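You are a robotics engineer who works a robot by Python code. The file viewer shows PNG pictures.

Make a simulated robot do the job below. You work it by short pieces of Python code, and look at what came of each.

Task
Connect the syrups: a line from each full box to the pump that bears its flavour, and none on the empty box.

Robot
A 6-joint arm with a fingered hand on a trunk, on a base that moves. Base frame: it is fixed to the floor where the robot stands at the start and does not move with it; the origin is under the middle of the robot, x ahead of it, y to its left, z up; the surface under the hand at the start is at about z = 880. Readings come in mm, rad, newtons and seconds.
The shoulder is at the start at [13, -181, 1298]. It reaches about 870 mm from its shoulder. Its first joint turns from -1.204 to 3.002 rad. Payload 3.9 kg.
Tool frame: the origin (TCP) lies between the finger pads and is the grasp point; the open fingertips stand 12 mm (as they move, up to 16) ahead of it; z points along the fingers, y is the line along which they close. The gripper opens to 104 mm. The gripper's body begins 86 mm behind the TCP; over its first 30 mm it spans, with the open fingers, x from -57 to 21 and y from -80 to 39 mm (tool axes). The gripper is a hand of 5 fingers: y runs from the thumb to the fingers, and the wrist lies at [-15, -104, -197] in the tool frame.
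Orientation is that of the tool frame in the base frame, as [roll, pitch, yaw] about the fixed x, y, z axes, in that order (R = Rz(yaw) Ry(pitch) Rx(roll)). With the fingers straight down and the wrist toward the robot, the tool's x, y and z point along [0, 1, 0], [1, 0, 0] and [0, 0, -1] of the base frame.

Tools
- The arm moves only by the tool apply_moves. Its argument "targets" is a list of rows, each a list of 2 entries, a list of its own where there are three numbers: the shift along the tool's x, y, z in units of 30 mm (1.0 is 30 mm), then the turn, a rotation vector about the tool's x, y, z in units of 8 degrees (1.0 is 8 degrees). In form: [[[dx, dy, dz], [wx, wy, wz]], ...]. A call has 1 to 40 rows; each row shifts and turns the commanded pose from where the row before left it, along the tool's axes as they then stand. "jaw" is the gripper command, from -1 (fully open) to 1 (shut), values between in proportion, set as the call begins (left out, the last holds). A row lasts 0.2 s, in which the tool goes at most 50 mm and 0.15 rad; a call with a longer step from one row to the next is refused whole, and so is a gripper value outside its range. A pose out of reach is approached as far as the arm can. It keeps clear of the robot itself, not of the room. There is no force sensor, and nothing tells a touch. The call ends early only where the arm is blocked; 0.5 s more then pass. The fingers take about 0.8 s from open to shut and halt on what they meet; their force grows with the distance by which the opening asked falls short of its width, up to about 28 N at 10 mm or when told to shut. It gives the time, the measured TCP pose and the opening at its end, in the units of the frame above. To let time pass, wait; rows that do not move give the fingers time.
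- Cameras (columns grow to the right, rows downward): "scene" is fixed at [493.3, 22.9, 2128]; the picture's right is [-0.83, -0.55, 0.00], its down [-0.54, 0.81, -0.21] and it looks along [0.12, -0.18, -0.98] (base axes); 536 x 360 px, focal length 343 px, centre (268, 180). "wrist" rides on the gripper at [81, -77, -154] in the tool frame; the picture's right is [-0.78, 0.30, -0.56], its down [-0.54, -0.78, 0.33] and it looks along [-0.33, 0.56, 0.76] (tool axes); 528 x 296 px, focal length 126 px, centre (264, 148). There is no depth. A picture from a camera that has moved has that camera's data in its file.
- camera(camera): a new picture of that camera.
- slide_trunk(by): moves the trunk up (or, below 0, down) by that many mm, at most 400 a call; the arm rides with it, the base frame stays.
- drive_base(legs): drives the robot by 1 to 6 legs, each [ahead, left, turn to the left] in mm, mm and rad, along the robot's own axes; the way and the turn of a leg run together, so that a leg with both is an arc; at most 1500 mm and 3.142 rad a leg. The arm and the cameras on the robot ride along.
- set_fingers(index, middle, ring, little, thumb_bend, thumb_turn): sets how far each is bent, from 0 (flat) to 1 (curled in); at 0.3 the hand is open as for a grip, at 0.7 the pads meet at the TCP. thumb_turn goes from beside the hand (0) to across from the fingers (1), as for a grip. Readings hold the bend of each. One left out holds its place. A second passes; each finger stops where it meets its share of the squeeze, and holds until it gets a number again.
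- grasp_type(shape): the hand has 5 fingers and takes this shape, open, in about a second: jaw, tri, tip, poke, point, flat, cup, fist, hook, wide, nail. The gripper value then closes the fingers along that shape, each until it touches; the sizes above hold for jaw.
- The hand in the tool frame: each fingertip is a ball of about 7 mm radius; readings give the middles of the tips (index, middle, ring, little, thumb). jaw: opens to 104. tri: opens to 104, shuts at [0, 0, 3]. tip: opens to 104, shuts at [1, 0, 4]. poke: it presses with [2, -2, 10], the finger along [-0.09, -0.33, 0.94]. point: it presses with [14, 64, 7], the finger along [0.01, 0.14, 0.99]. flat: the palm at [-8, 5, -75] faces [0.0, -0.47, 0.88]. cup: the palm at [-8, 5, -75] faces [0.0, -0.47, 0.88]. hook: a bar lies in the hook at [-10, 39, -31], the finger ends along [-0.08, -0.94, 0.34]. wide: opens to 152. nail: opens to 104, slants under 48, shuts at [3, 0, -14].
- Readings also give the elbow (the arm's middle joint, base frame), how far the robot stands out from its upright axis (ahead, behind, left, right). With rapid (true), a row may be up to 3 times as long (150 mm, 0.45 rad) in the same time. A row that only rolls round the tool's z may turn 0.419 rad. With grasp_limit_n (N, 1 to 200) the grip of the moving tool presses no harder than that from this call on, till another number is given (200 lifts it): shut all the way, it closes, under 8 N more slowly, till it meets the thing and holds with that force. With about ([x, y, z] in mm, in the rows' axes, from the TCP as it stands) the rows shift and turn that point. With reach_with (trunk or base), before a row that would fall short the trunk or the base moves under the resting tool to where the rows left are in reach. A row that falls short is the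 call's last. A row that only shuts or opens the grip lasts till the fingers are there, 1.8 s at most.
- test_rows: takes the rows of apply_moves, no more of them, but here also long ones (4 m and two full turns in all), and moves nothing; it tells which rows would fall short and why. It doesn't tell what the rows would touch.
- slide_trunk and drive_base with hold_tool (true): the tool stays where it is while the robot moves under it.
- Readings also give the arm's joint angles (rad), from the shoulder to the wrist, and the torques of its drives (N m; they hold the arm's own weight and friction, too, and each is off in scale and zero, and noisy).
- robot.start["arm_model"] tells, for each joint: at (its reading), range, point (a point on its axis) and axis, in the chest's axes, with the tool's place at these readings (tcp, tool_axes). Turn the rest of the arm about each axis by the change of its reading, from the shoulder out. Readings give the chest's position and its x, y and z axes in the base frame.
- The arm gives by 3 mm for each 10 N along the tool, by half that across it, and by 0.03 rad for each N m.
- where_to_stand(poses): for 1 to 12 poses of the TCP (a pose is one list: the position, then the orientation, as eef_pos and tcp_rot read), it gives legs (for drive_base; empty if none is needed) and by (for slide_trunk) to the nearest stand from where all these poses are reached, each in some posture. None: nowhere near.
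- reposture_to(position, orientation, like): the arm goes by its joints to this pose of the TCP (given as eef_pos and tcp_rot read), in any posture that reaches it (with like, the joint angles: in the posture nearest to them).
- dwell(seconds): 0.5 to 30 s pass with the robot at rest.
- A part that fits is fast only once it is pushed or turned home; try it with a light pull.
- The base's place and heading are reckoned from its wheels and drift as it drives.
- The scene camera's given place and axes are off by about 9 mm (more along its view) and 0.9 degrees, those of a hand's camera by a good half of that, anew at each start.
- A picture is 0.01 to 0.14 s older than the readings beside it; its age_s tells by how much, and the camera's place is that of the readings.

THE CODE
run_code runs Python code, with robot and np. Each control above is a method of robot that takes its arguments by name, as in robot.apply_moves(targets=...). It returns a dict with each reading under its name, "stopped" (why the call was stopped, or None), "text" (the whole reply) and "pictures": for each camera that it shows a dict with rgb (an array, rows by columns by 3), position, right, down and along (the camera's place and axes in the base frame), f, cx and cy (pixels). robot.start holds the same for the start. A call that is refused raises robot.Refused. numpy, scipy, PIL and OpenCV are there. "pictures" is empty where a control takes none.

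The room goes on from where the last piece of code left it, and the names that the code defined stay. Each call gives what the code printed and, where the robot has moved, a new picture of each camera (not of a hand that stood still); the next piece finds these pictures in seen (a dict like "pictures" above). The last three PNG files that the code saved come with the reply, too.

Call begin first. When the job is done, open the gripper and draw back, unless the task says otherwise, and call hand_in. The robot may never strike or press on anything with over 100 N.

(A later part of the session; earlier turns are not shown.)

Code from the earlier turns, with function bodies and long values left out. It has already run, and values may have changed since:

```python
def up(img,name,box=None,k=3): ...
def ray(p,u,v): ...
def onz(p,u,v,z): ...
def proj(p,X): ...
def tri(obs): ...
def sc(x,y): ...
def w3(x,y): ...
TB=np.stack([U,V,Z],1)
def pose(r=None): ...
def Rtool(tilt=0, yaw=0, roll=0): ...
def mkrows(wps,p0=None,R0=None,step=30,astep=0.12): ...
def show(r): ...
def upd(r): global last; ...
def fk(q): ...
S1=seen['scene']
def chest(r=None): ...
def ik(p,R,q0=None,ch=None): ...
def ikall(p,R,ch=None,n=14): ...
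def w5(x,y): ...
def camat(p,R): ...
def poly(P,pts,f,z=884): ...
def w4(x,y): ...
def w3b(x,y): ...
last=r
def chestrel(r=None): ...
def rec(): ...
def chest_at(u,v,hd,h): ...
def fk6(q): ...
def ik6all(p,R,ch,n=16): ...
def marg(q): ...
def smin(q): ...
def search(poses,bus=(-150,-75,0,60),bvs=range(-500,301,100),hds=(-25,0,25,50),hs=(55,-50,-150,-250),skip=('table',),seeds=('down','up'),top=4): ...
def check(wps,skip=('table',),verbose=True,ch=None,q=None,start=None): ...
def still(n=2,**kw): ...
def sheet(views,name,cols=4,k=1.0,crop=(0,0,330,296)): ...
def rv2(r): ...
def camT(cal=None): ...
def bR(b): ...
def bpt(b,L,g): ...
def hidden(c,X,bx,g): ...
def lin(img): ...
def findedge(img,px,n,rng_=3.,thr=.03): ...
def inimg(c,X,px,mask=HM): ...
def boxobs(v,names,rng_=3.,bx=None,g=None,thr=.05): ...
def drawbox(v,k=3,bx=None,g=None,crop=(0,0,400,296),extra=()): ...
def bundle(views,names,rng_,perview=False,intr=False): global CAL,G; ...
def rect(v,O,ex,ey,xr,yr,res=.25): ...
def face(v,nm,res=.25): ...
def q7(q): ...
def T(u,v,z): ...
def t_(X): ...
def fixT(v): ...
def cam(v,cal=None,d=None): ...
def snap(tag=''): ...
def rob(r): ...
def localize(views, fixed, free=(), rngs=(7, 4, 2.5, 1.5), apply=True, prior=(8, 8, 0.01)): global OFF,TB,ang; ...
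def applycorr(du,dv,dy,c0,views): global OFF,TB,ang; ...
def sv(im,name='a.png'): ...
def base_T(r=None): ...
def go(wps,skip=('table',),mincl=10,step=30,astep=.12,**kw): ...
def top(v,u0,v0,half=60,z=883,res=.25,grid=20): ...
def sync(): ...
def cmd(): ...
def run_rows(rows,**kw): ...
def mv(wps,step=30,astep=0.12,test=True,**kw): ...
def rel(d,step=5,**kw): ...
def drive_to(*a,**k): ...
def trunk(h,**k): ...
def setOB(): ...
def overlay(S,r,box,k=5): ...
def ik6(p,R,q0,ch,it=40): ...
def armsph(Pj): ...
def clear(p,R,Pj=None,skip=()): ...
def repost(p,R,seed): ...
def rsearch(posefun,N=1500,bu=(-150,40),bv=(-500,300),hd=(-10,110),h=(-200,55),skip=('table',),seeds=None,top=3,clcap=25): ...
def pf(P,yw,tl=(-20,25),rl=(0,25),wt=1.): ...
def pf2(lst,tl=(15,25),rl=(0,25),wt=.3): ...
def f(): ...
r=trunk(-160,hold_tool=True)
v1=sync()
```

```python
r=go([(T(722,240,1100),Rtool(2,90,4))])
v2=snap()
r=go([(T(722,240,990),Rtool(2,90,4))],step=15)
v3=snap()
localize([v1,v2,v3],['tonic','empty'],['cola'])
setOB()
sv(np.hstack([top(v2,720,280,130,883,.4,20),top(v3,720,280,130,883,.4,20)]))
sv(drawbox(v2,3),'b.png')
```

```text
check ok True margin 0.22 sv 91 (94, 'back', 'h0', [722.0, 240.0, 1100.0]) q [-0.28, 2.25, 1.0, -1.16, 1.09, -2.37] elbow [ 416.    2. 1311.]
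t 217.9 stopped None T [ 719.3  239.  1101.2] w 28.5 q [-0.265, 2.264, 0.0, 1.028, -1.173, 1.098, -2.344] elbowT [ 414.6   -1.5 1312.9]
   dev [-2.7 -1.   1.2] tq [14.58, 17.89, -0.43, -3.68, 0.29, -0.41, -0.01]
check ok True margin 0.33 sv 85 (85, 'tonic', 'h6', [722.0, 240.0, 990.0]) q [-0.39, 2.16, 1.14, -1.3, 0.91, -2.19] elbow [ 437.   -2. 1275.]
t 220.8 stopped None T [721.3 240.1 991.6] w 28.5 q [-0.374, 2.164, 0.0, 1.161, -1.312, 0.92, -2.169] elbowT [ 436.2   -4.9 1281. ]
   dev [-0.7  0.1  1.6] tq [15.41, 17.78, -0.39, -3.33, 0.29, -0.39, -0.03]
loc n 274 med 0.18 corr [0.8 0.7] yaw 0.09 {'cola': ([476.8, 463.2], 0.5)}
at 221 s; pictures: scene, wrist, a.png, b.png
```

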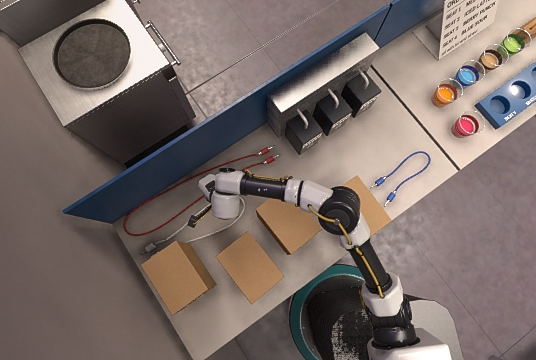

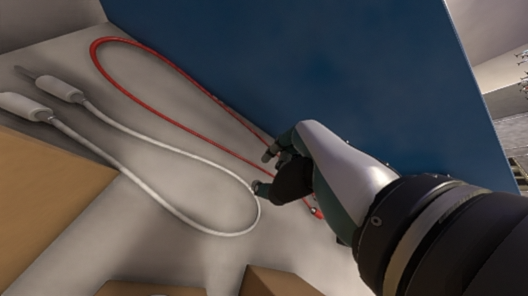

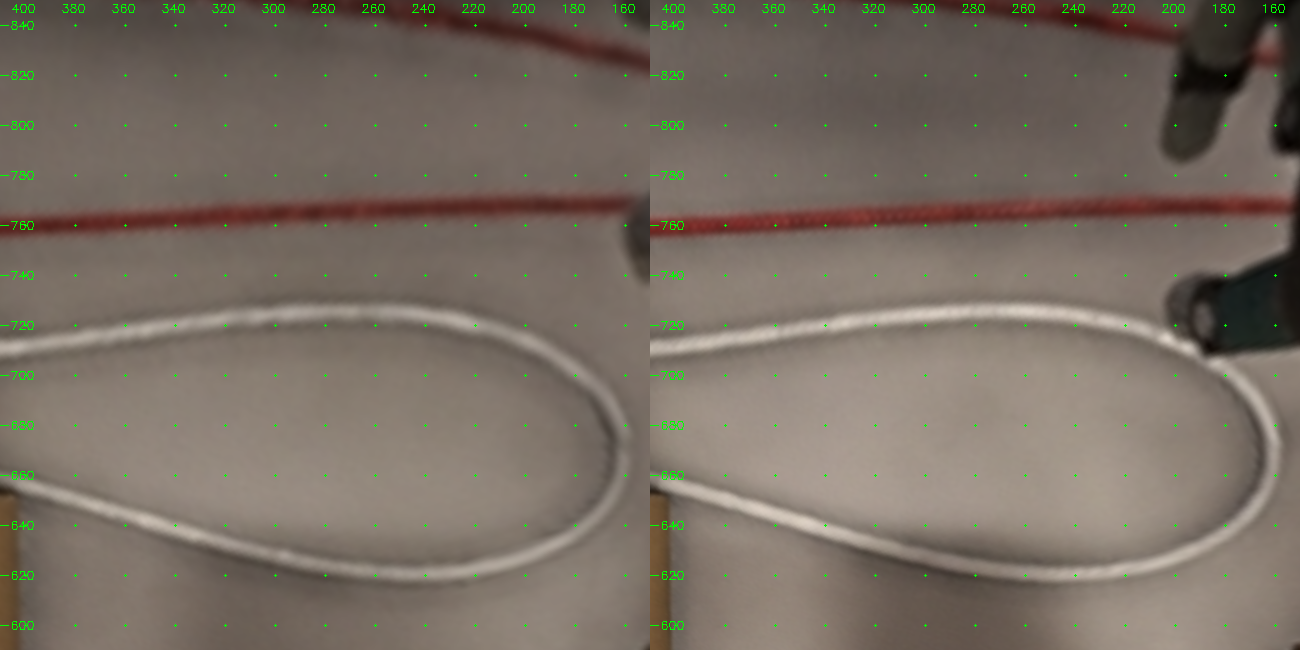

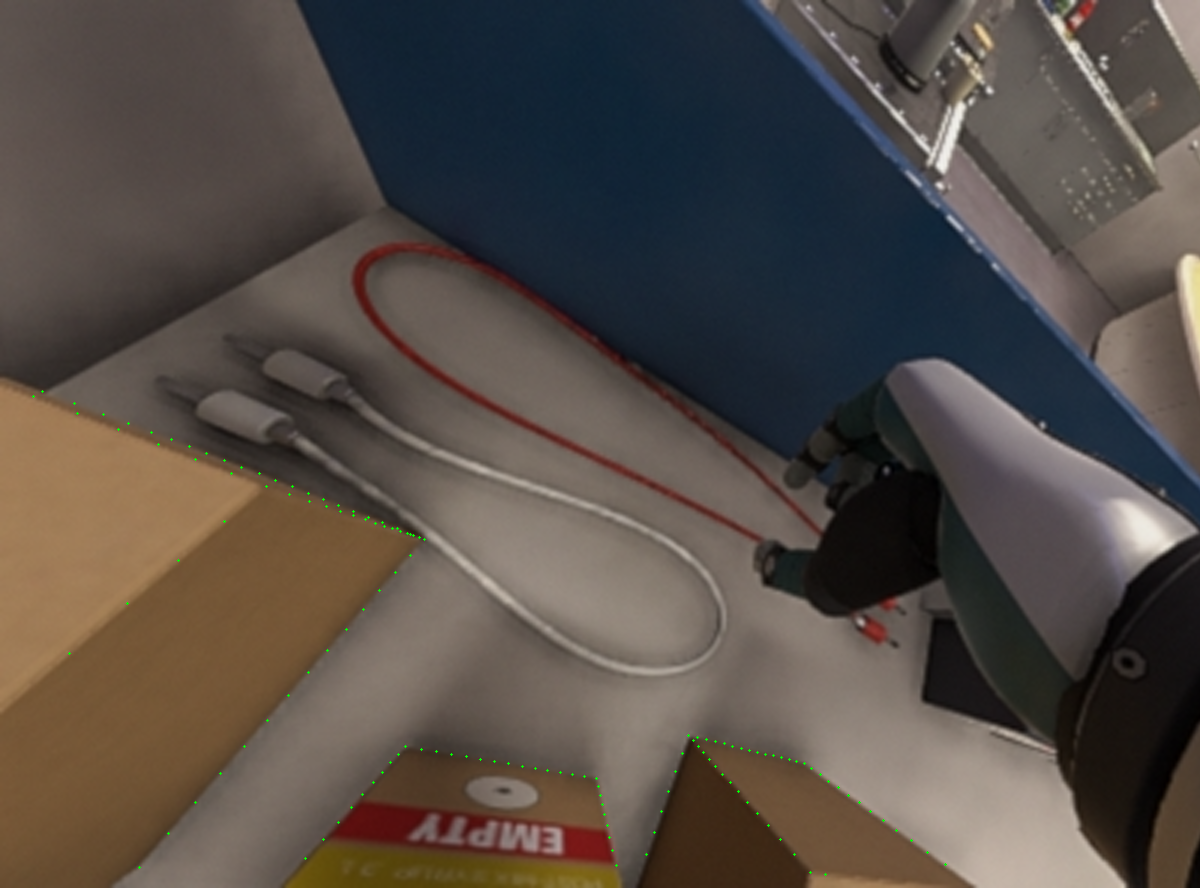

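```python
Rw=Rtool(2,87,3)
r=go([(T(724.5,240,930),Rw)],step=12,jaw=.55)
r=go([(T(724.5,240,897),Rw)],step=6)
r=mv([(T(724.5,240,890.5),Rw)],step=3)
va=snap()
r=still(1,jaw=1,grasp_limit_n=14);r=still(3);print(r['fingertips'])
vb=snap()
r=rel([0,0,25],step=5);print(r['fingertips'])
vc=snap()
sheet([va['rgb'],vb['rgb'],vc['rgb']],'a.png',3,4,(175,100,315,240))
```

```text
check ok True margin 0.41 sv 82 (39, 'empty', 'w1', [725.0, 240.0, 930.0]) q [-0.52, 2.15, 1.17, -1.37, 0.8, -2.01] elbow [ 448.   14. 1260.]
t 222.5 stopped None T [722.5 241.  931. ] w 21.3 q [-0.503, 2.161, 0.0, 1.187, -1.377, 0.813, -2.002] elbowT [ 443.2   12.2 1262.9]
   dev [-2.  1.  1.] tq [15.7, 16.31, -0.41, -3.61, 0.19, -0.26, 0.07]
check ok True margin 0.41 sv 79 (23, 'empty', 'w1', [725.0, 240.0, 897.0]) q [-0.61, 2.16, 1.17, -1.37, 0.72, -1.97] elbow [ 452.   25. 1248.]
t 224.2 stopped None T [722.6 238.7 899. ] w 21.3 q [-0.588, 2.162, 0.0, 1.183, -1.379, 0.742, -1.96] elbowT [ 452.    19.5 1252.9]
   dev [-1.9 -1.3  2. ] tq [17.19, 14.51, -0.41, -3.21, 0.01, -0.33, 0.07]
t 225.1 stopped None T [723.8 238.3 893.1] w 21.7 q [-0.606, 2.164, 0.0, 1.18, -1.379, 0.728, -1.953] elbowT [ 449.1   26.9 1247.6]
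   dev [-0.7 -1.7  2.6] tq [13.76, 13.61, -0.43, -2.81, 0.31, -0.15, -0.08]
t 226.5 stopped None T [723.6 239.4 894.5] w 0.0 q [-0.606, 2.166, 0.0, 1.178, -1.375, 0.728, -1.955] elbowT [ 448.4   23.3 1251.2]
t 227.6 stopped None T [724.8 238.6 893.9] w 0.0 q [-0.609, 2.168, 0.0, 1.175, -1.372, 0.726, -1.957] elbowT [ 449.1   25.9 1247.2]
[[2.4, 3.8, 4.3], [-9.4, -4.6, -57.5], [-24.2, -6.8, -63.7], [-36.8, -6.1, -68.9], [0.6, -9.8, 4.1]]
t 229.1 stopped None T [723.2 240.1 915.2] w 0.0 q [-0.539, 2.159, 0.0, 1.189, -1.382, 0.782, -1.983] elbowT [ 447.4   13.7 1254.7]
   dev [-1.3  0.1 -0.3] tq [17.06, 15.7, -0.44, -3.51, 0.19, -0.23, -0.07]
[[2.4, 3.8, 4.3], [-9.6, -3.7, -57.4], [-25.1, -4.3, -65.9], [-37.0, -5.3, -71.7], [0.6, -9.8, 4.1]]
at 229 s; pictures: scene, wrist, a.png
```

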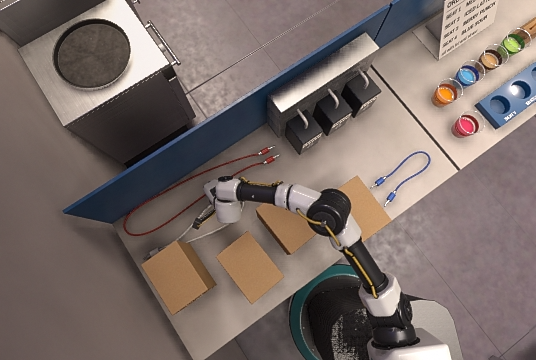

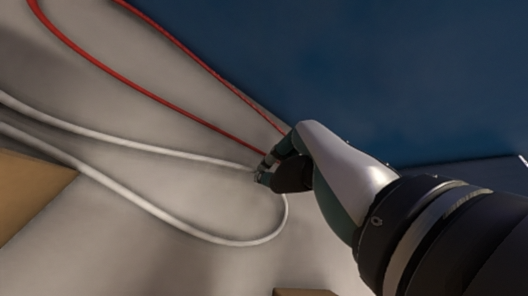

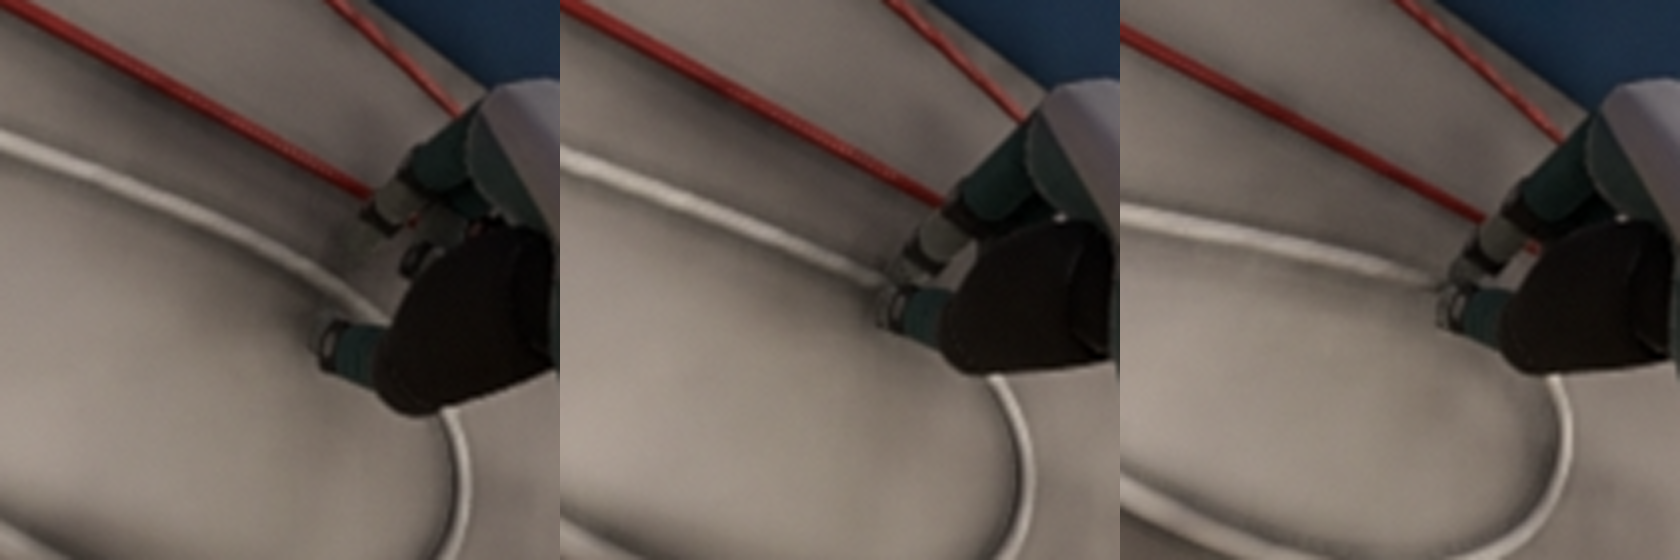

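```python
def scene(box=(100,60,470,330),k=4,name='b.png'):
    S=robot.camera(camera='scene')['pictures']['scene'];up(S['rgb'],name,box,k);return S
r=go([(T(722,220,975),Rw),(T(715,110,975),Rw)],step=10)
v=snap();up(v['rgb'],'a.png',(0,0,400,296),3)
S=scene((110,110,340,290),5)
```

```text
check ok False margin 0.19 sv 30 (2, 'lemon', 'elbow', [717.0, 147.0, 975.0]) q [0.83, 1.25, 1.41, -2.42, 1.82, -2.37] elbow [ 443. -111. 1175.]
NOT MOVED (own check)
at 229 s; pictures: a.png, b.png
```

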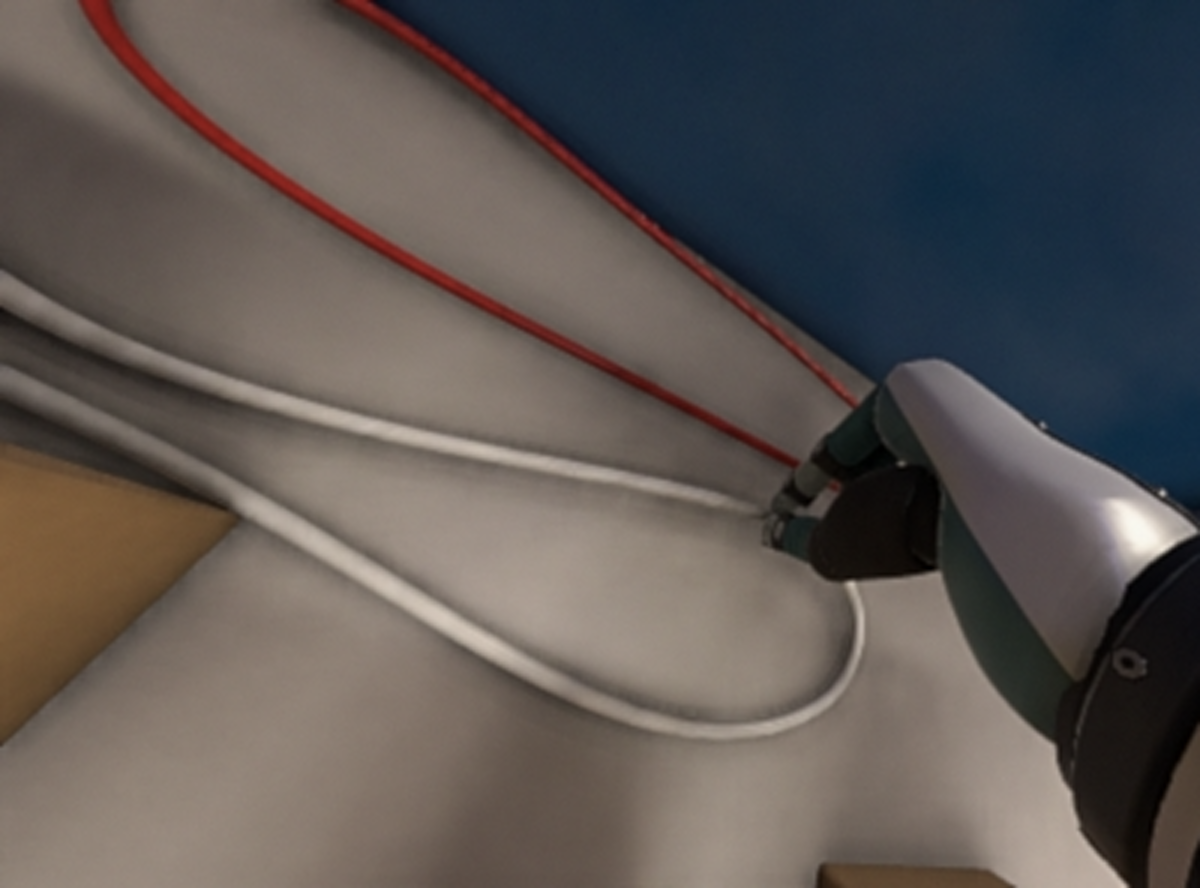

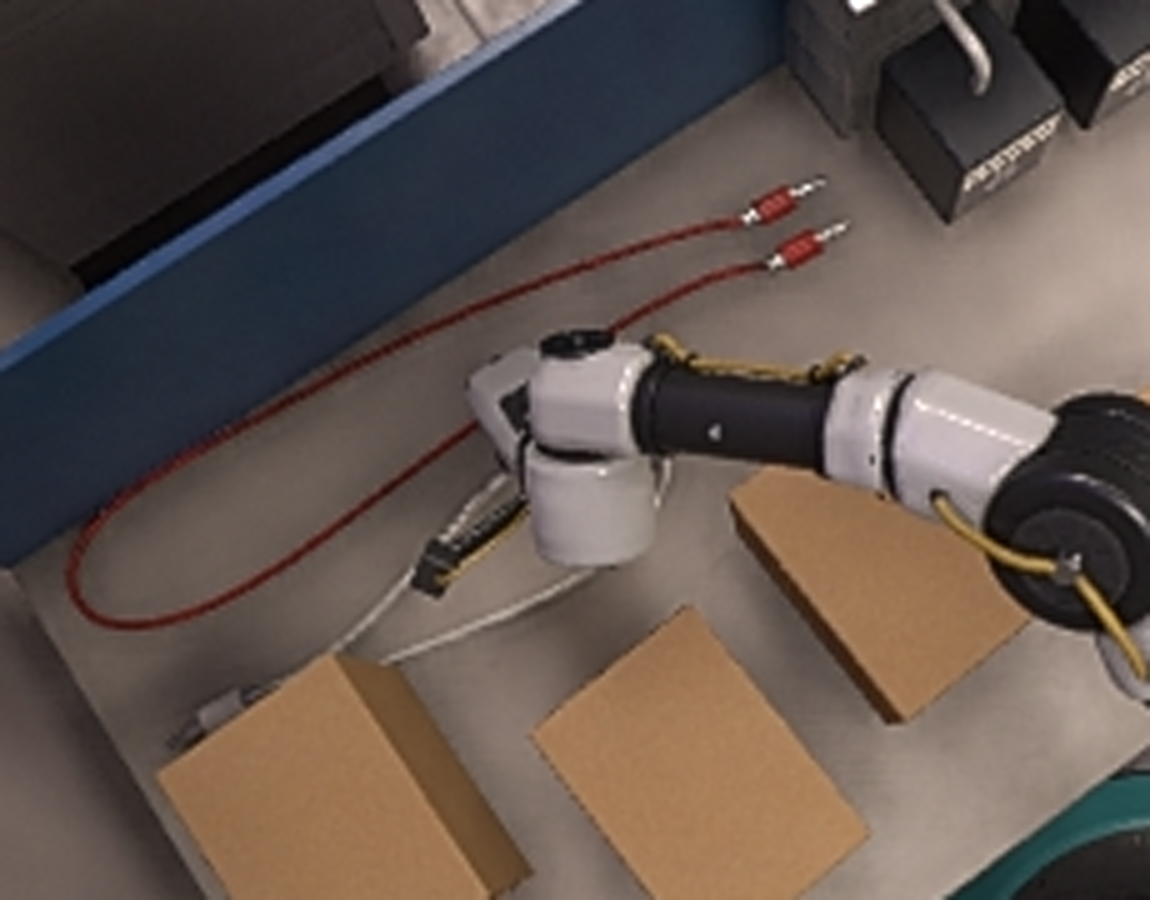

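```python
r=go([(T(715,230,1030),Rw)],step=10)
bu,bv,hd=base_T()
drive_to(bu-10,bv-180)
v=sync();up(v['rgb'],'a.png',(0,0,400,296),3)
S=scene((110,110,340,290),5)
```

```text
check ok True margin 0.41 sv 83 (40, 'empty', 'w1', [722.0, 238.0, 934.0]) q [-0.27, 2.16, 1.18, -1.37, 1.02, -2.13] elbow [ 430.  -18. 1290.]
t 232.3 stopped None T [ 715.   229.7 1030.6] w 0.0 q [-0.258, 2.169, 0.0, 1.194, -1.375, 1.028, -2.117] elbowT [ 425.9  -19.5 1292.2]
   dev [ 0.  -0.3  0.6] tq [15.29, 17.44, -0.39, -3.25, 0.09, -0.31, 0.07]
t 234.9 stopped None T [ 704.9   52.7 1030.4] w 0.0 q [-0.257, 2.169, 0.0, 1.197, -1.377, 1.028, -2.115] elbowT [ 416.2 -198.8 1290.7]
base [ -53.5 -117.    63. ]
at 235 s; pictures: scene, wrist, a.png, b.png
```

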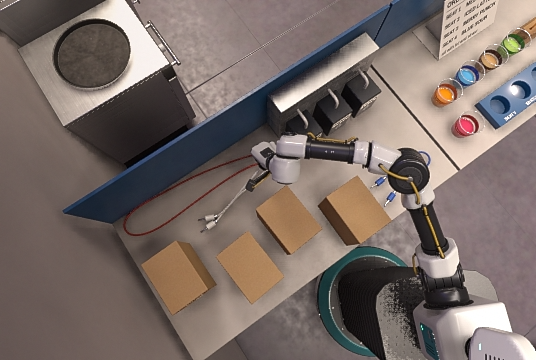

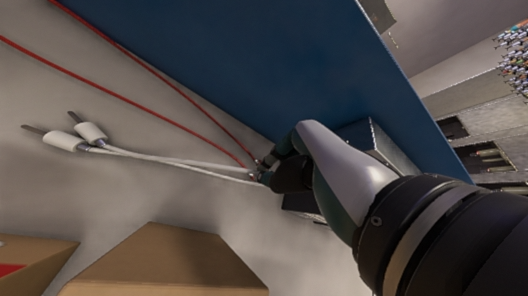

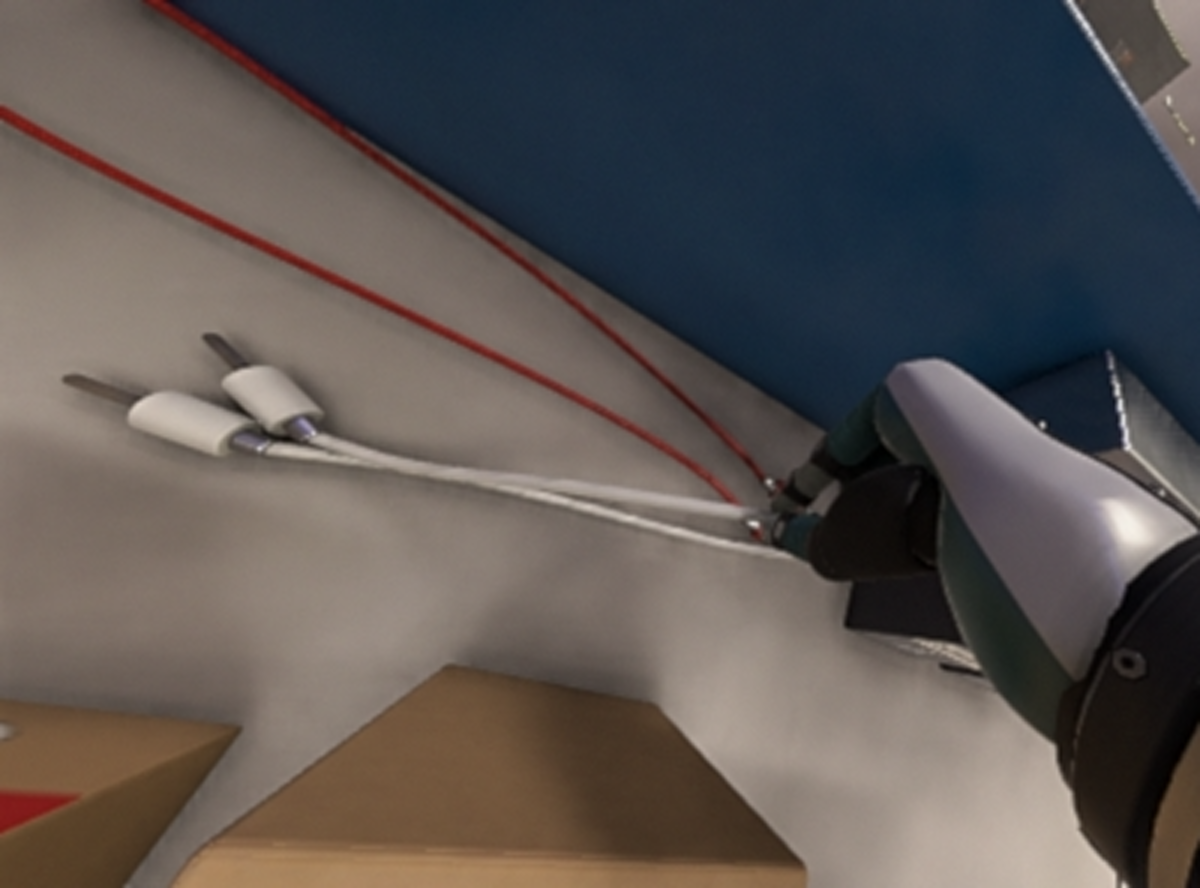

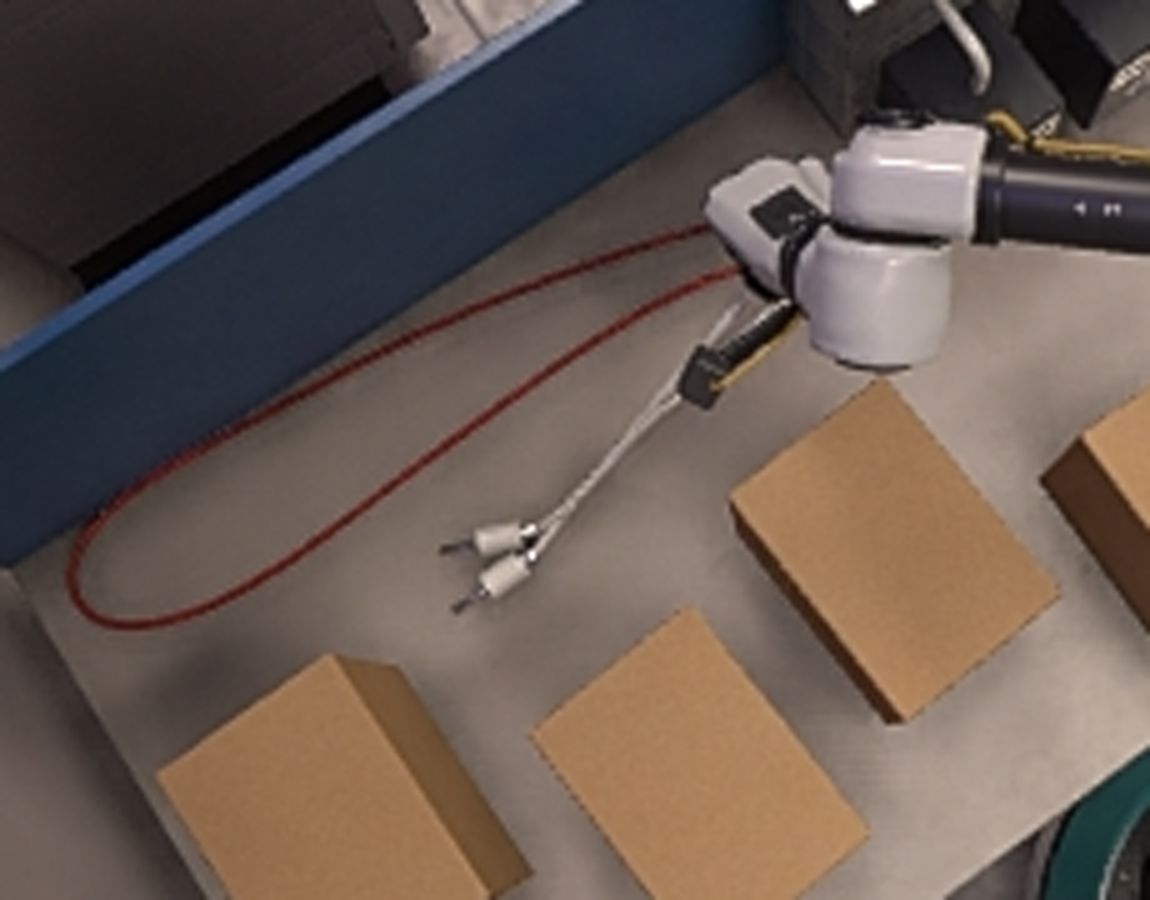

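```python
def ride_check(du,dv,skip=()):
    p,R=pose();q,e,Pj=ik6(p,R,last['joint angles'],chest());cl=(999,)
    for a in np.linspace(0,1,12):
        d=np.array([du,dv,0])*a;cl=min(cl,clear(p+TB@d,R,Pj+d,skip))
    return cl
def ride(du,dv,mincl=12,skip=()):
    cl=ride_check(du,dv,skip);print('ride clearance',cl)
    if cl[0]<mincl: print('NOT MOVED');return None
    bu,bv,hd=base_T();return drive_to(bu+du,bv+dv)
r=rel([0,0,15])
r=ride(-60,-80)
if r: r=ride(-25,-220)
v=sync();up(v['rgb'],'a.png',(0,0,400,296),3)
S=scene((200,80,430,260),5)
```

```text
t 236.1 stopped None T [ 703.7   53.1 1046.1] w 0.0 q [-0.239, 2.183, 0.0, 1.18, -1.356, 1.052, -2.142] elbowT [ 415.7 -196.  1297.1]
   dev [-1.1  0.5  0.3] tq [15.29, 18.08, -0.41, -3.28, 0.15, -0.35, 0.0]
ride clearance (23, 'tonic', 'h10')
t 237.7 stopped None T [ 643.7  -28.7 1047.3] w 0.0 q [-0.236, 2.182, 0.0, 1.183, -1.36, 1.052, -2.138] elbowT [ 354.1 -277.5 1298.9]
base [-110.9 -197.9   63.1]
ride clearance (34, 'tonic', 'h10')
t 240.3 stopped None T [ 620.6 -244.1 1046.1] w 0.0 q [-0.237, 2.182, 0.0, 1.182, -1.358, 1.052, -2.138] elbowT [ 331.6 -491.3 1298.3]
base [-133.6 -412.7   63.1]
at 241 s; pictures: scene, wrist, a.png, b.png
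```

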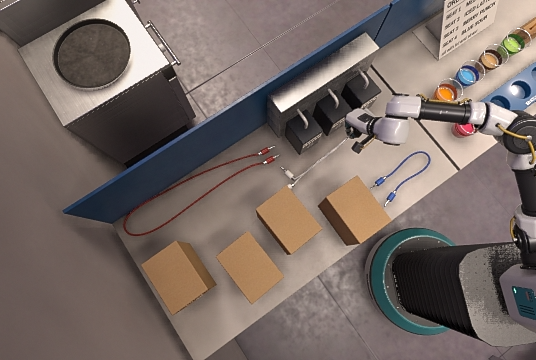

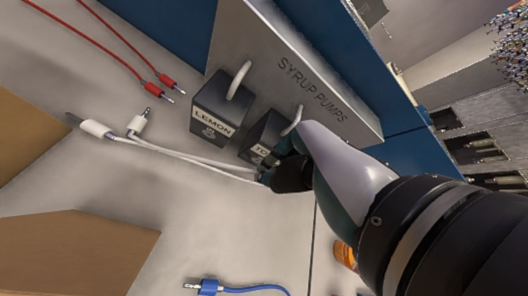

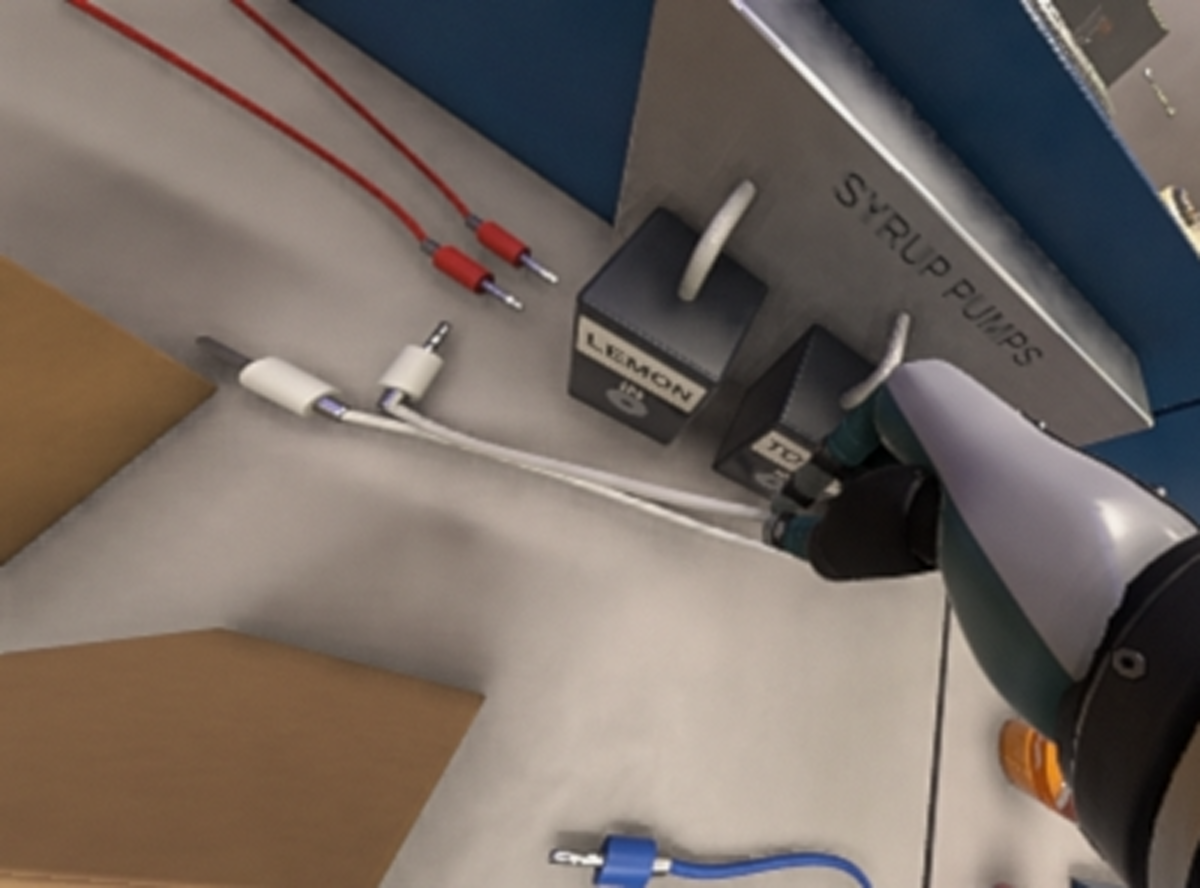

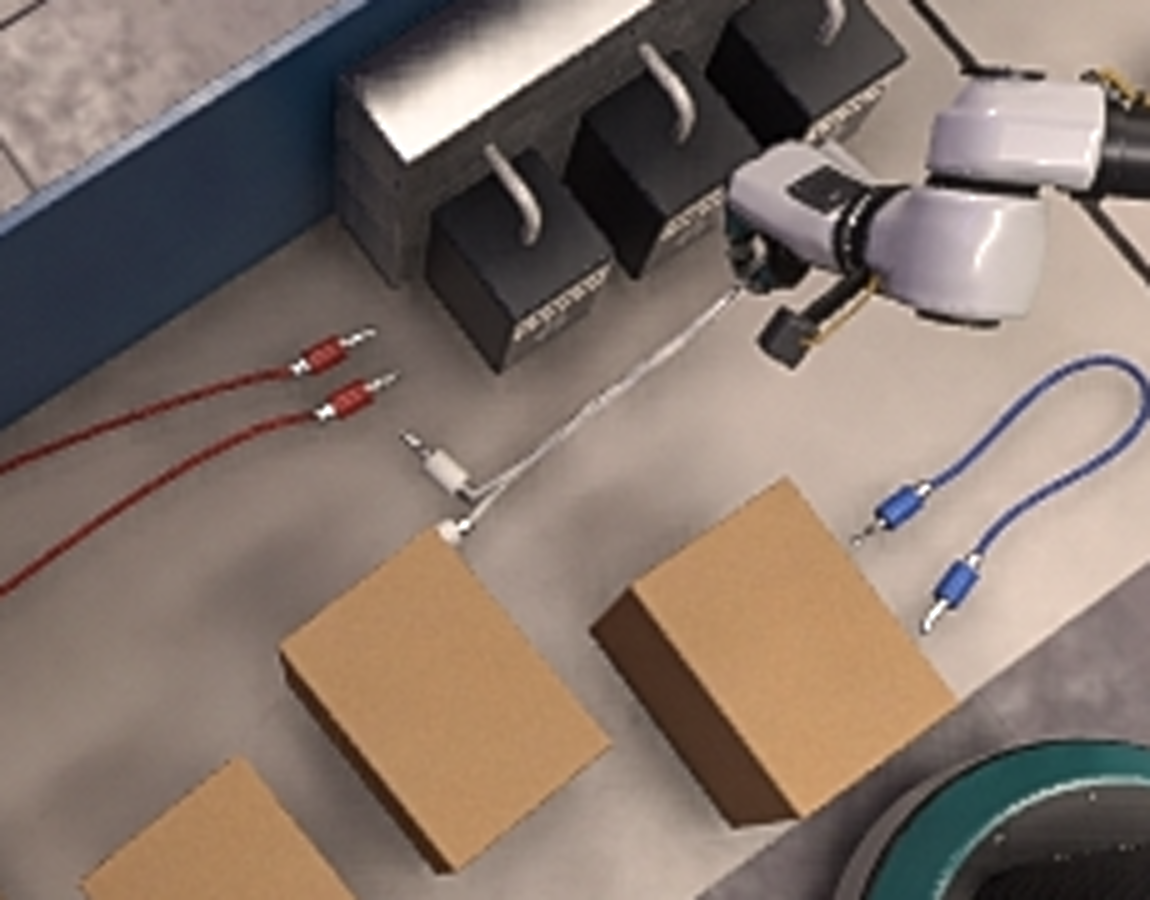

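```python
localize([v],['tonic','lemon'],apply=False)
r=ride(-45,-230)
v=sync();up(v['rgb'],'a.png',(0,0,400,296),3)
S=scene((250,50,480,230),5)
```

```text
loc n 35 med 0.11 corr [ 0.6 -3.5] yaw -0.25 {}
ride clearance (44, 'p2', 'h12')
t 243.7 stopped None T [ 574.3 -473.8 1046.4] w 0.0 q [-0.236, 2.182, 0.0, 1.183, -1.36, 1.054, -2.138] elbowT [ 281.1 -721.8 1298. ]
base [-182.3 -641.1   62.9]
at 245 s; pictures: scene, wrist, a.png, b.png
```

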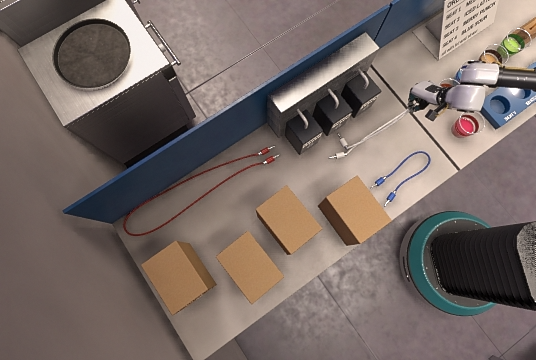

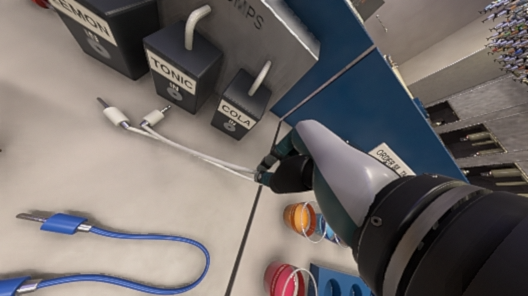

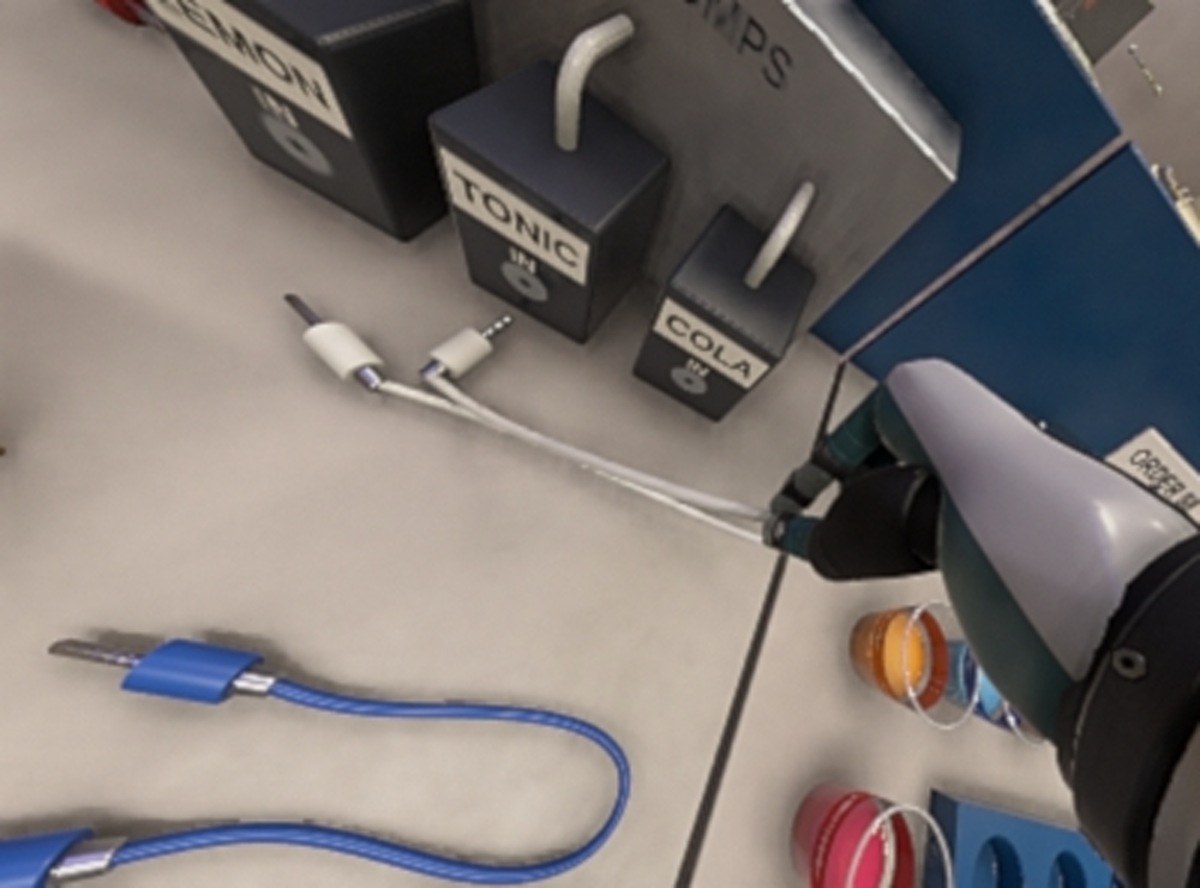

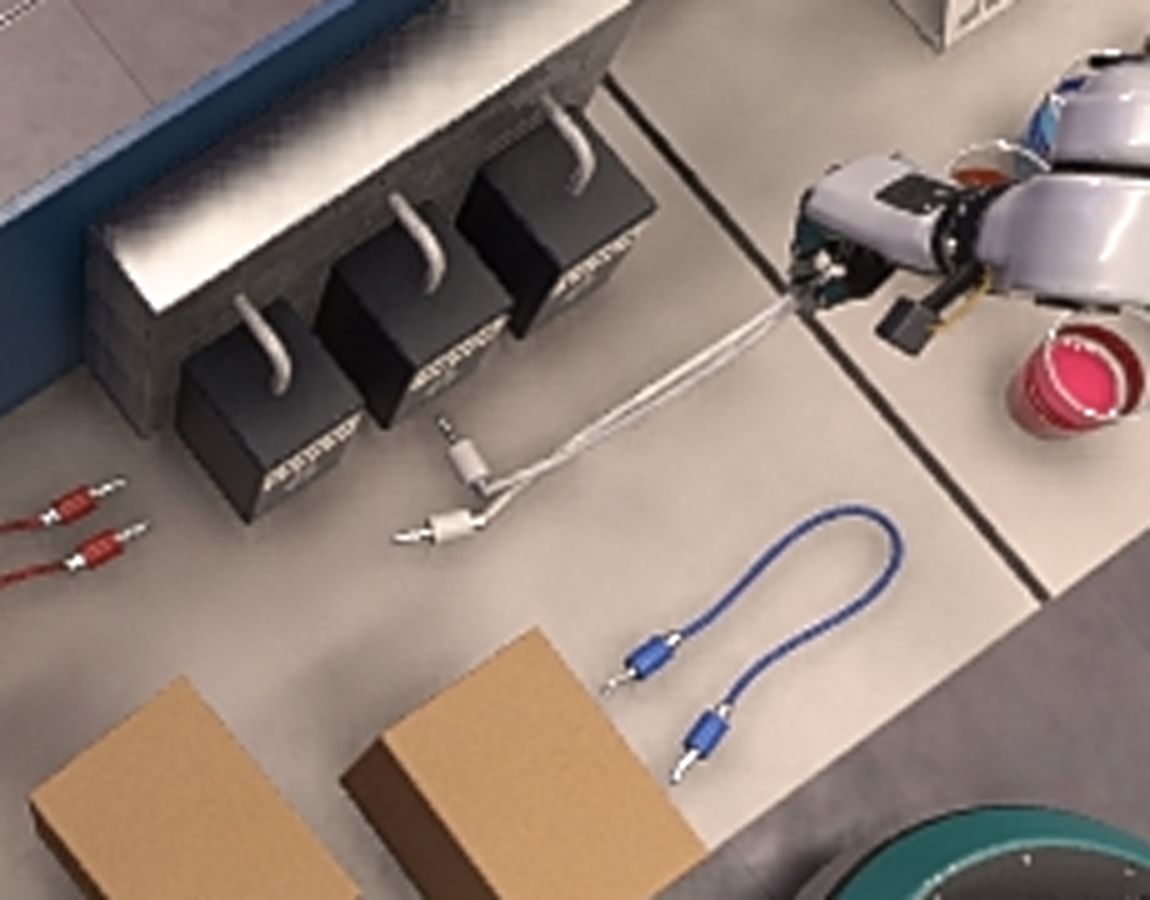

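```python
r=go([(T(600,-470,960),Rw)],step=8)
v=snap();up(v['rgb'],'a.png',(0,0,400,296),3)
S=scene((250,50,480,230),5)
```

```text
check ok True margin 0.40 sv 81 (39, 'p3', 'h11', [600.0, -470.0, 960.0]) q [-0.48, 2.15, 1.1, -1.3, 0.85, -2.13] elbow [ 306. -695. 1262.]
t 247.4 stopped None T [ 599.5 -470.2  958.8] w 0.0 q [-0.475, 2.159, 0.0, 1.112, -1.312, 0.855, -2.115] elbowT [ 299.1 -696.9 1264.6]
   dev [-0.5 -0.2 -1.2] tq [15.42, 17.06, -0.45, -3.65, 0.32, -0.47, -0.01]
at 248 s; pictures: scene, wrist, a.png, b.png
```

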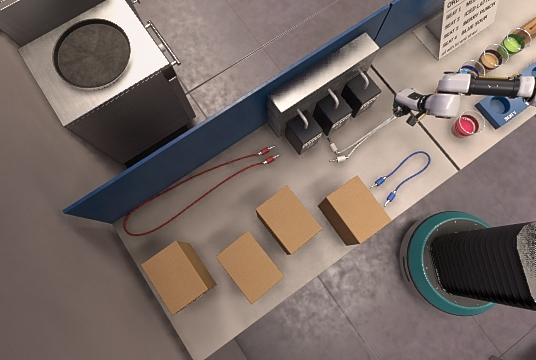

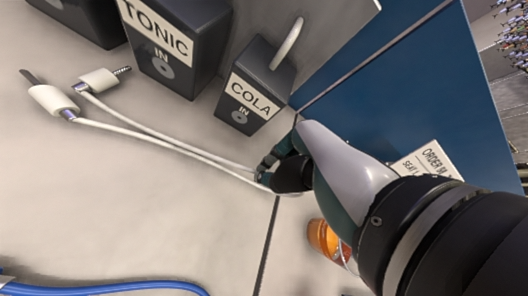

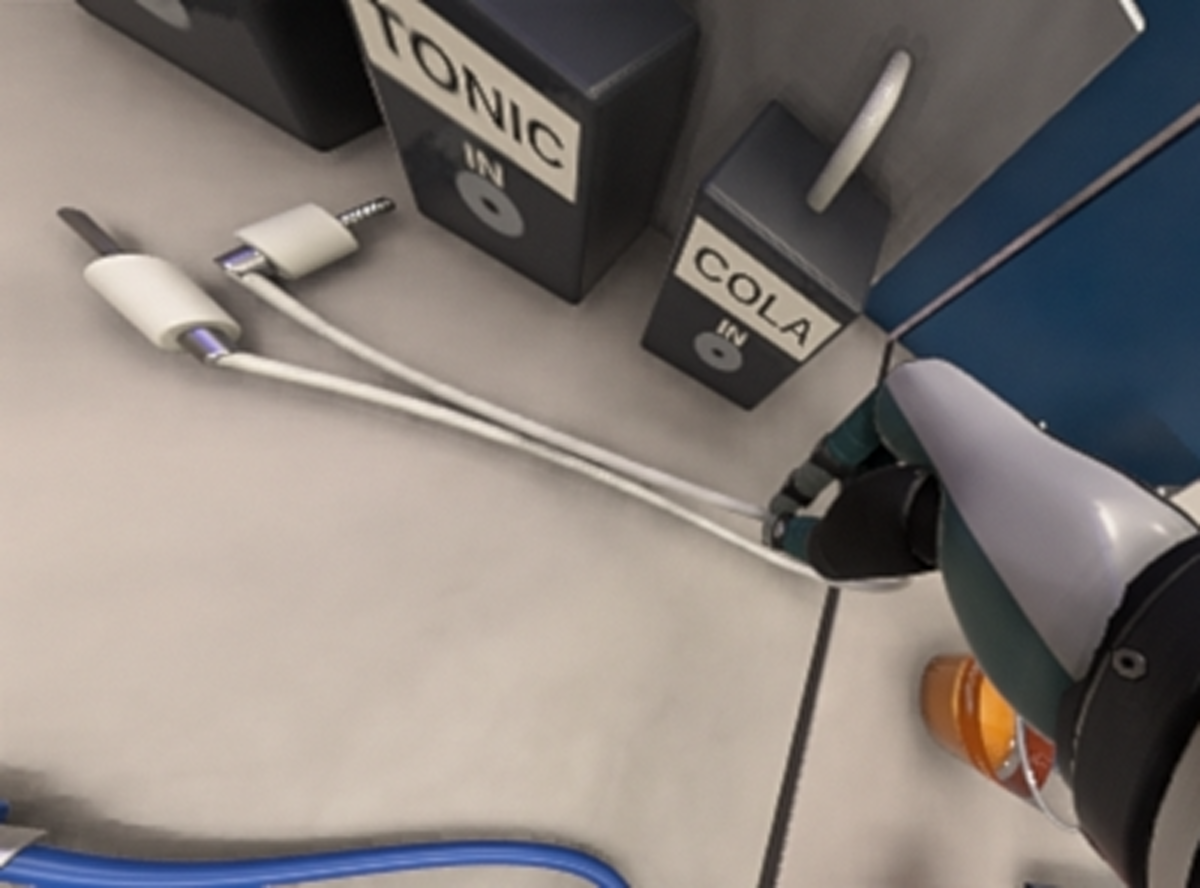

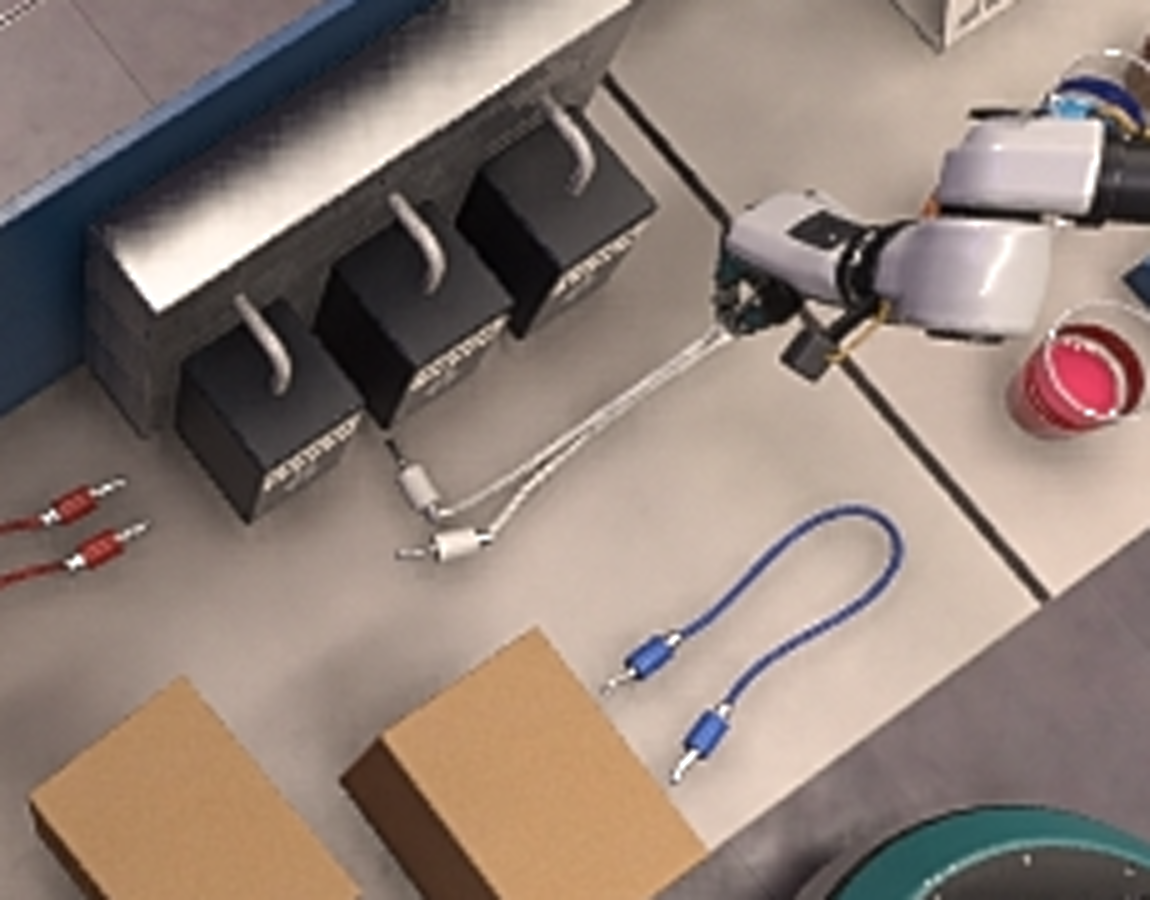

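```python
print('orange base',t_(onz(S1,441,98,880)),cam(v)['position'],onz(cam(v),317,233,880))
r=go([(T(606,-515,925),Rw)],step=8)
v=snap();up(v['rgb'],'a.png',(0,0,400,296),3)
S=scene((250,50,480,230),5)
```

```text
orange base [ 548.5 -709.4  880. ] [ 537.2 -393.4 1118.6] [ 554.5 -697.2  880. ]
check ok True margin 0.47 sv 67 (44, 'p3', 'h11', [602.0, -485.0, 948.0]) q [-0.39, 1.99, 1.15, -1.49, 0.85, -2.12] elbow [ 312. -738. 1232.]
t 249.6 stopped None T [ 605.6 -513.9  923.3] w 0.0 q [-0.393, 2.0, 0.0, 1.162, -1.494, 0.852, -2.103] elbowT [ 309.9 -738.  1235.9]
   dev [-0.4  1.1 -1.7] tq [13.24, 19.11, -0.44, -2.59, 0.25, -0.43, 0.03]
at 250 s; pictures: scene, wrist, a.png, b.png
```

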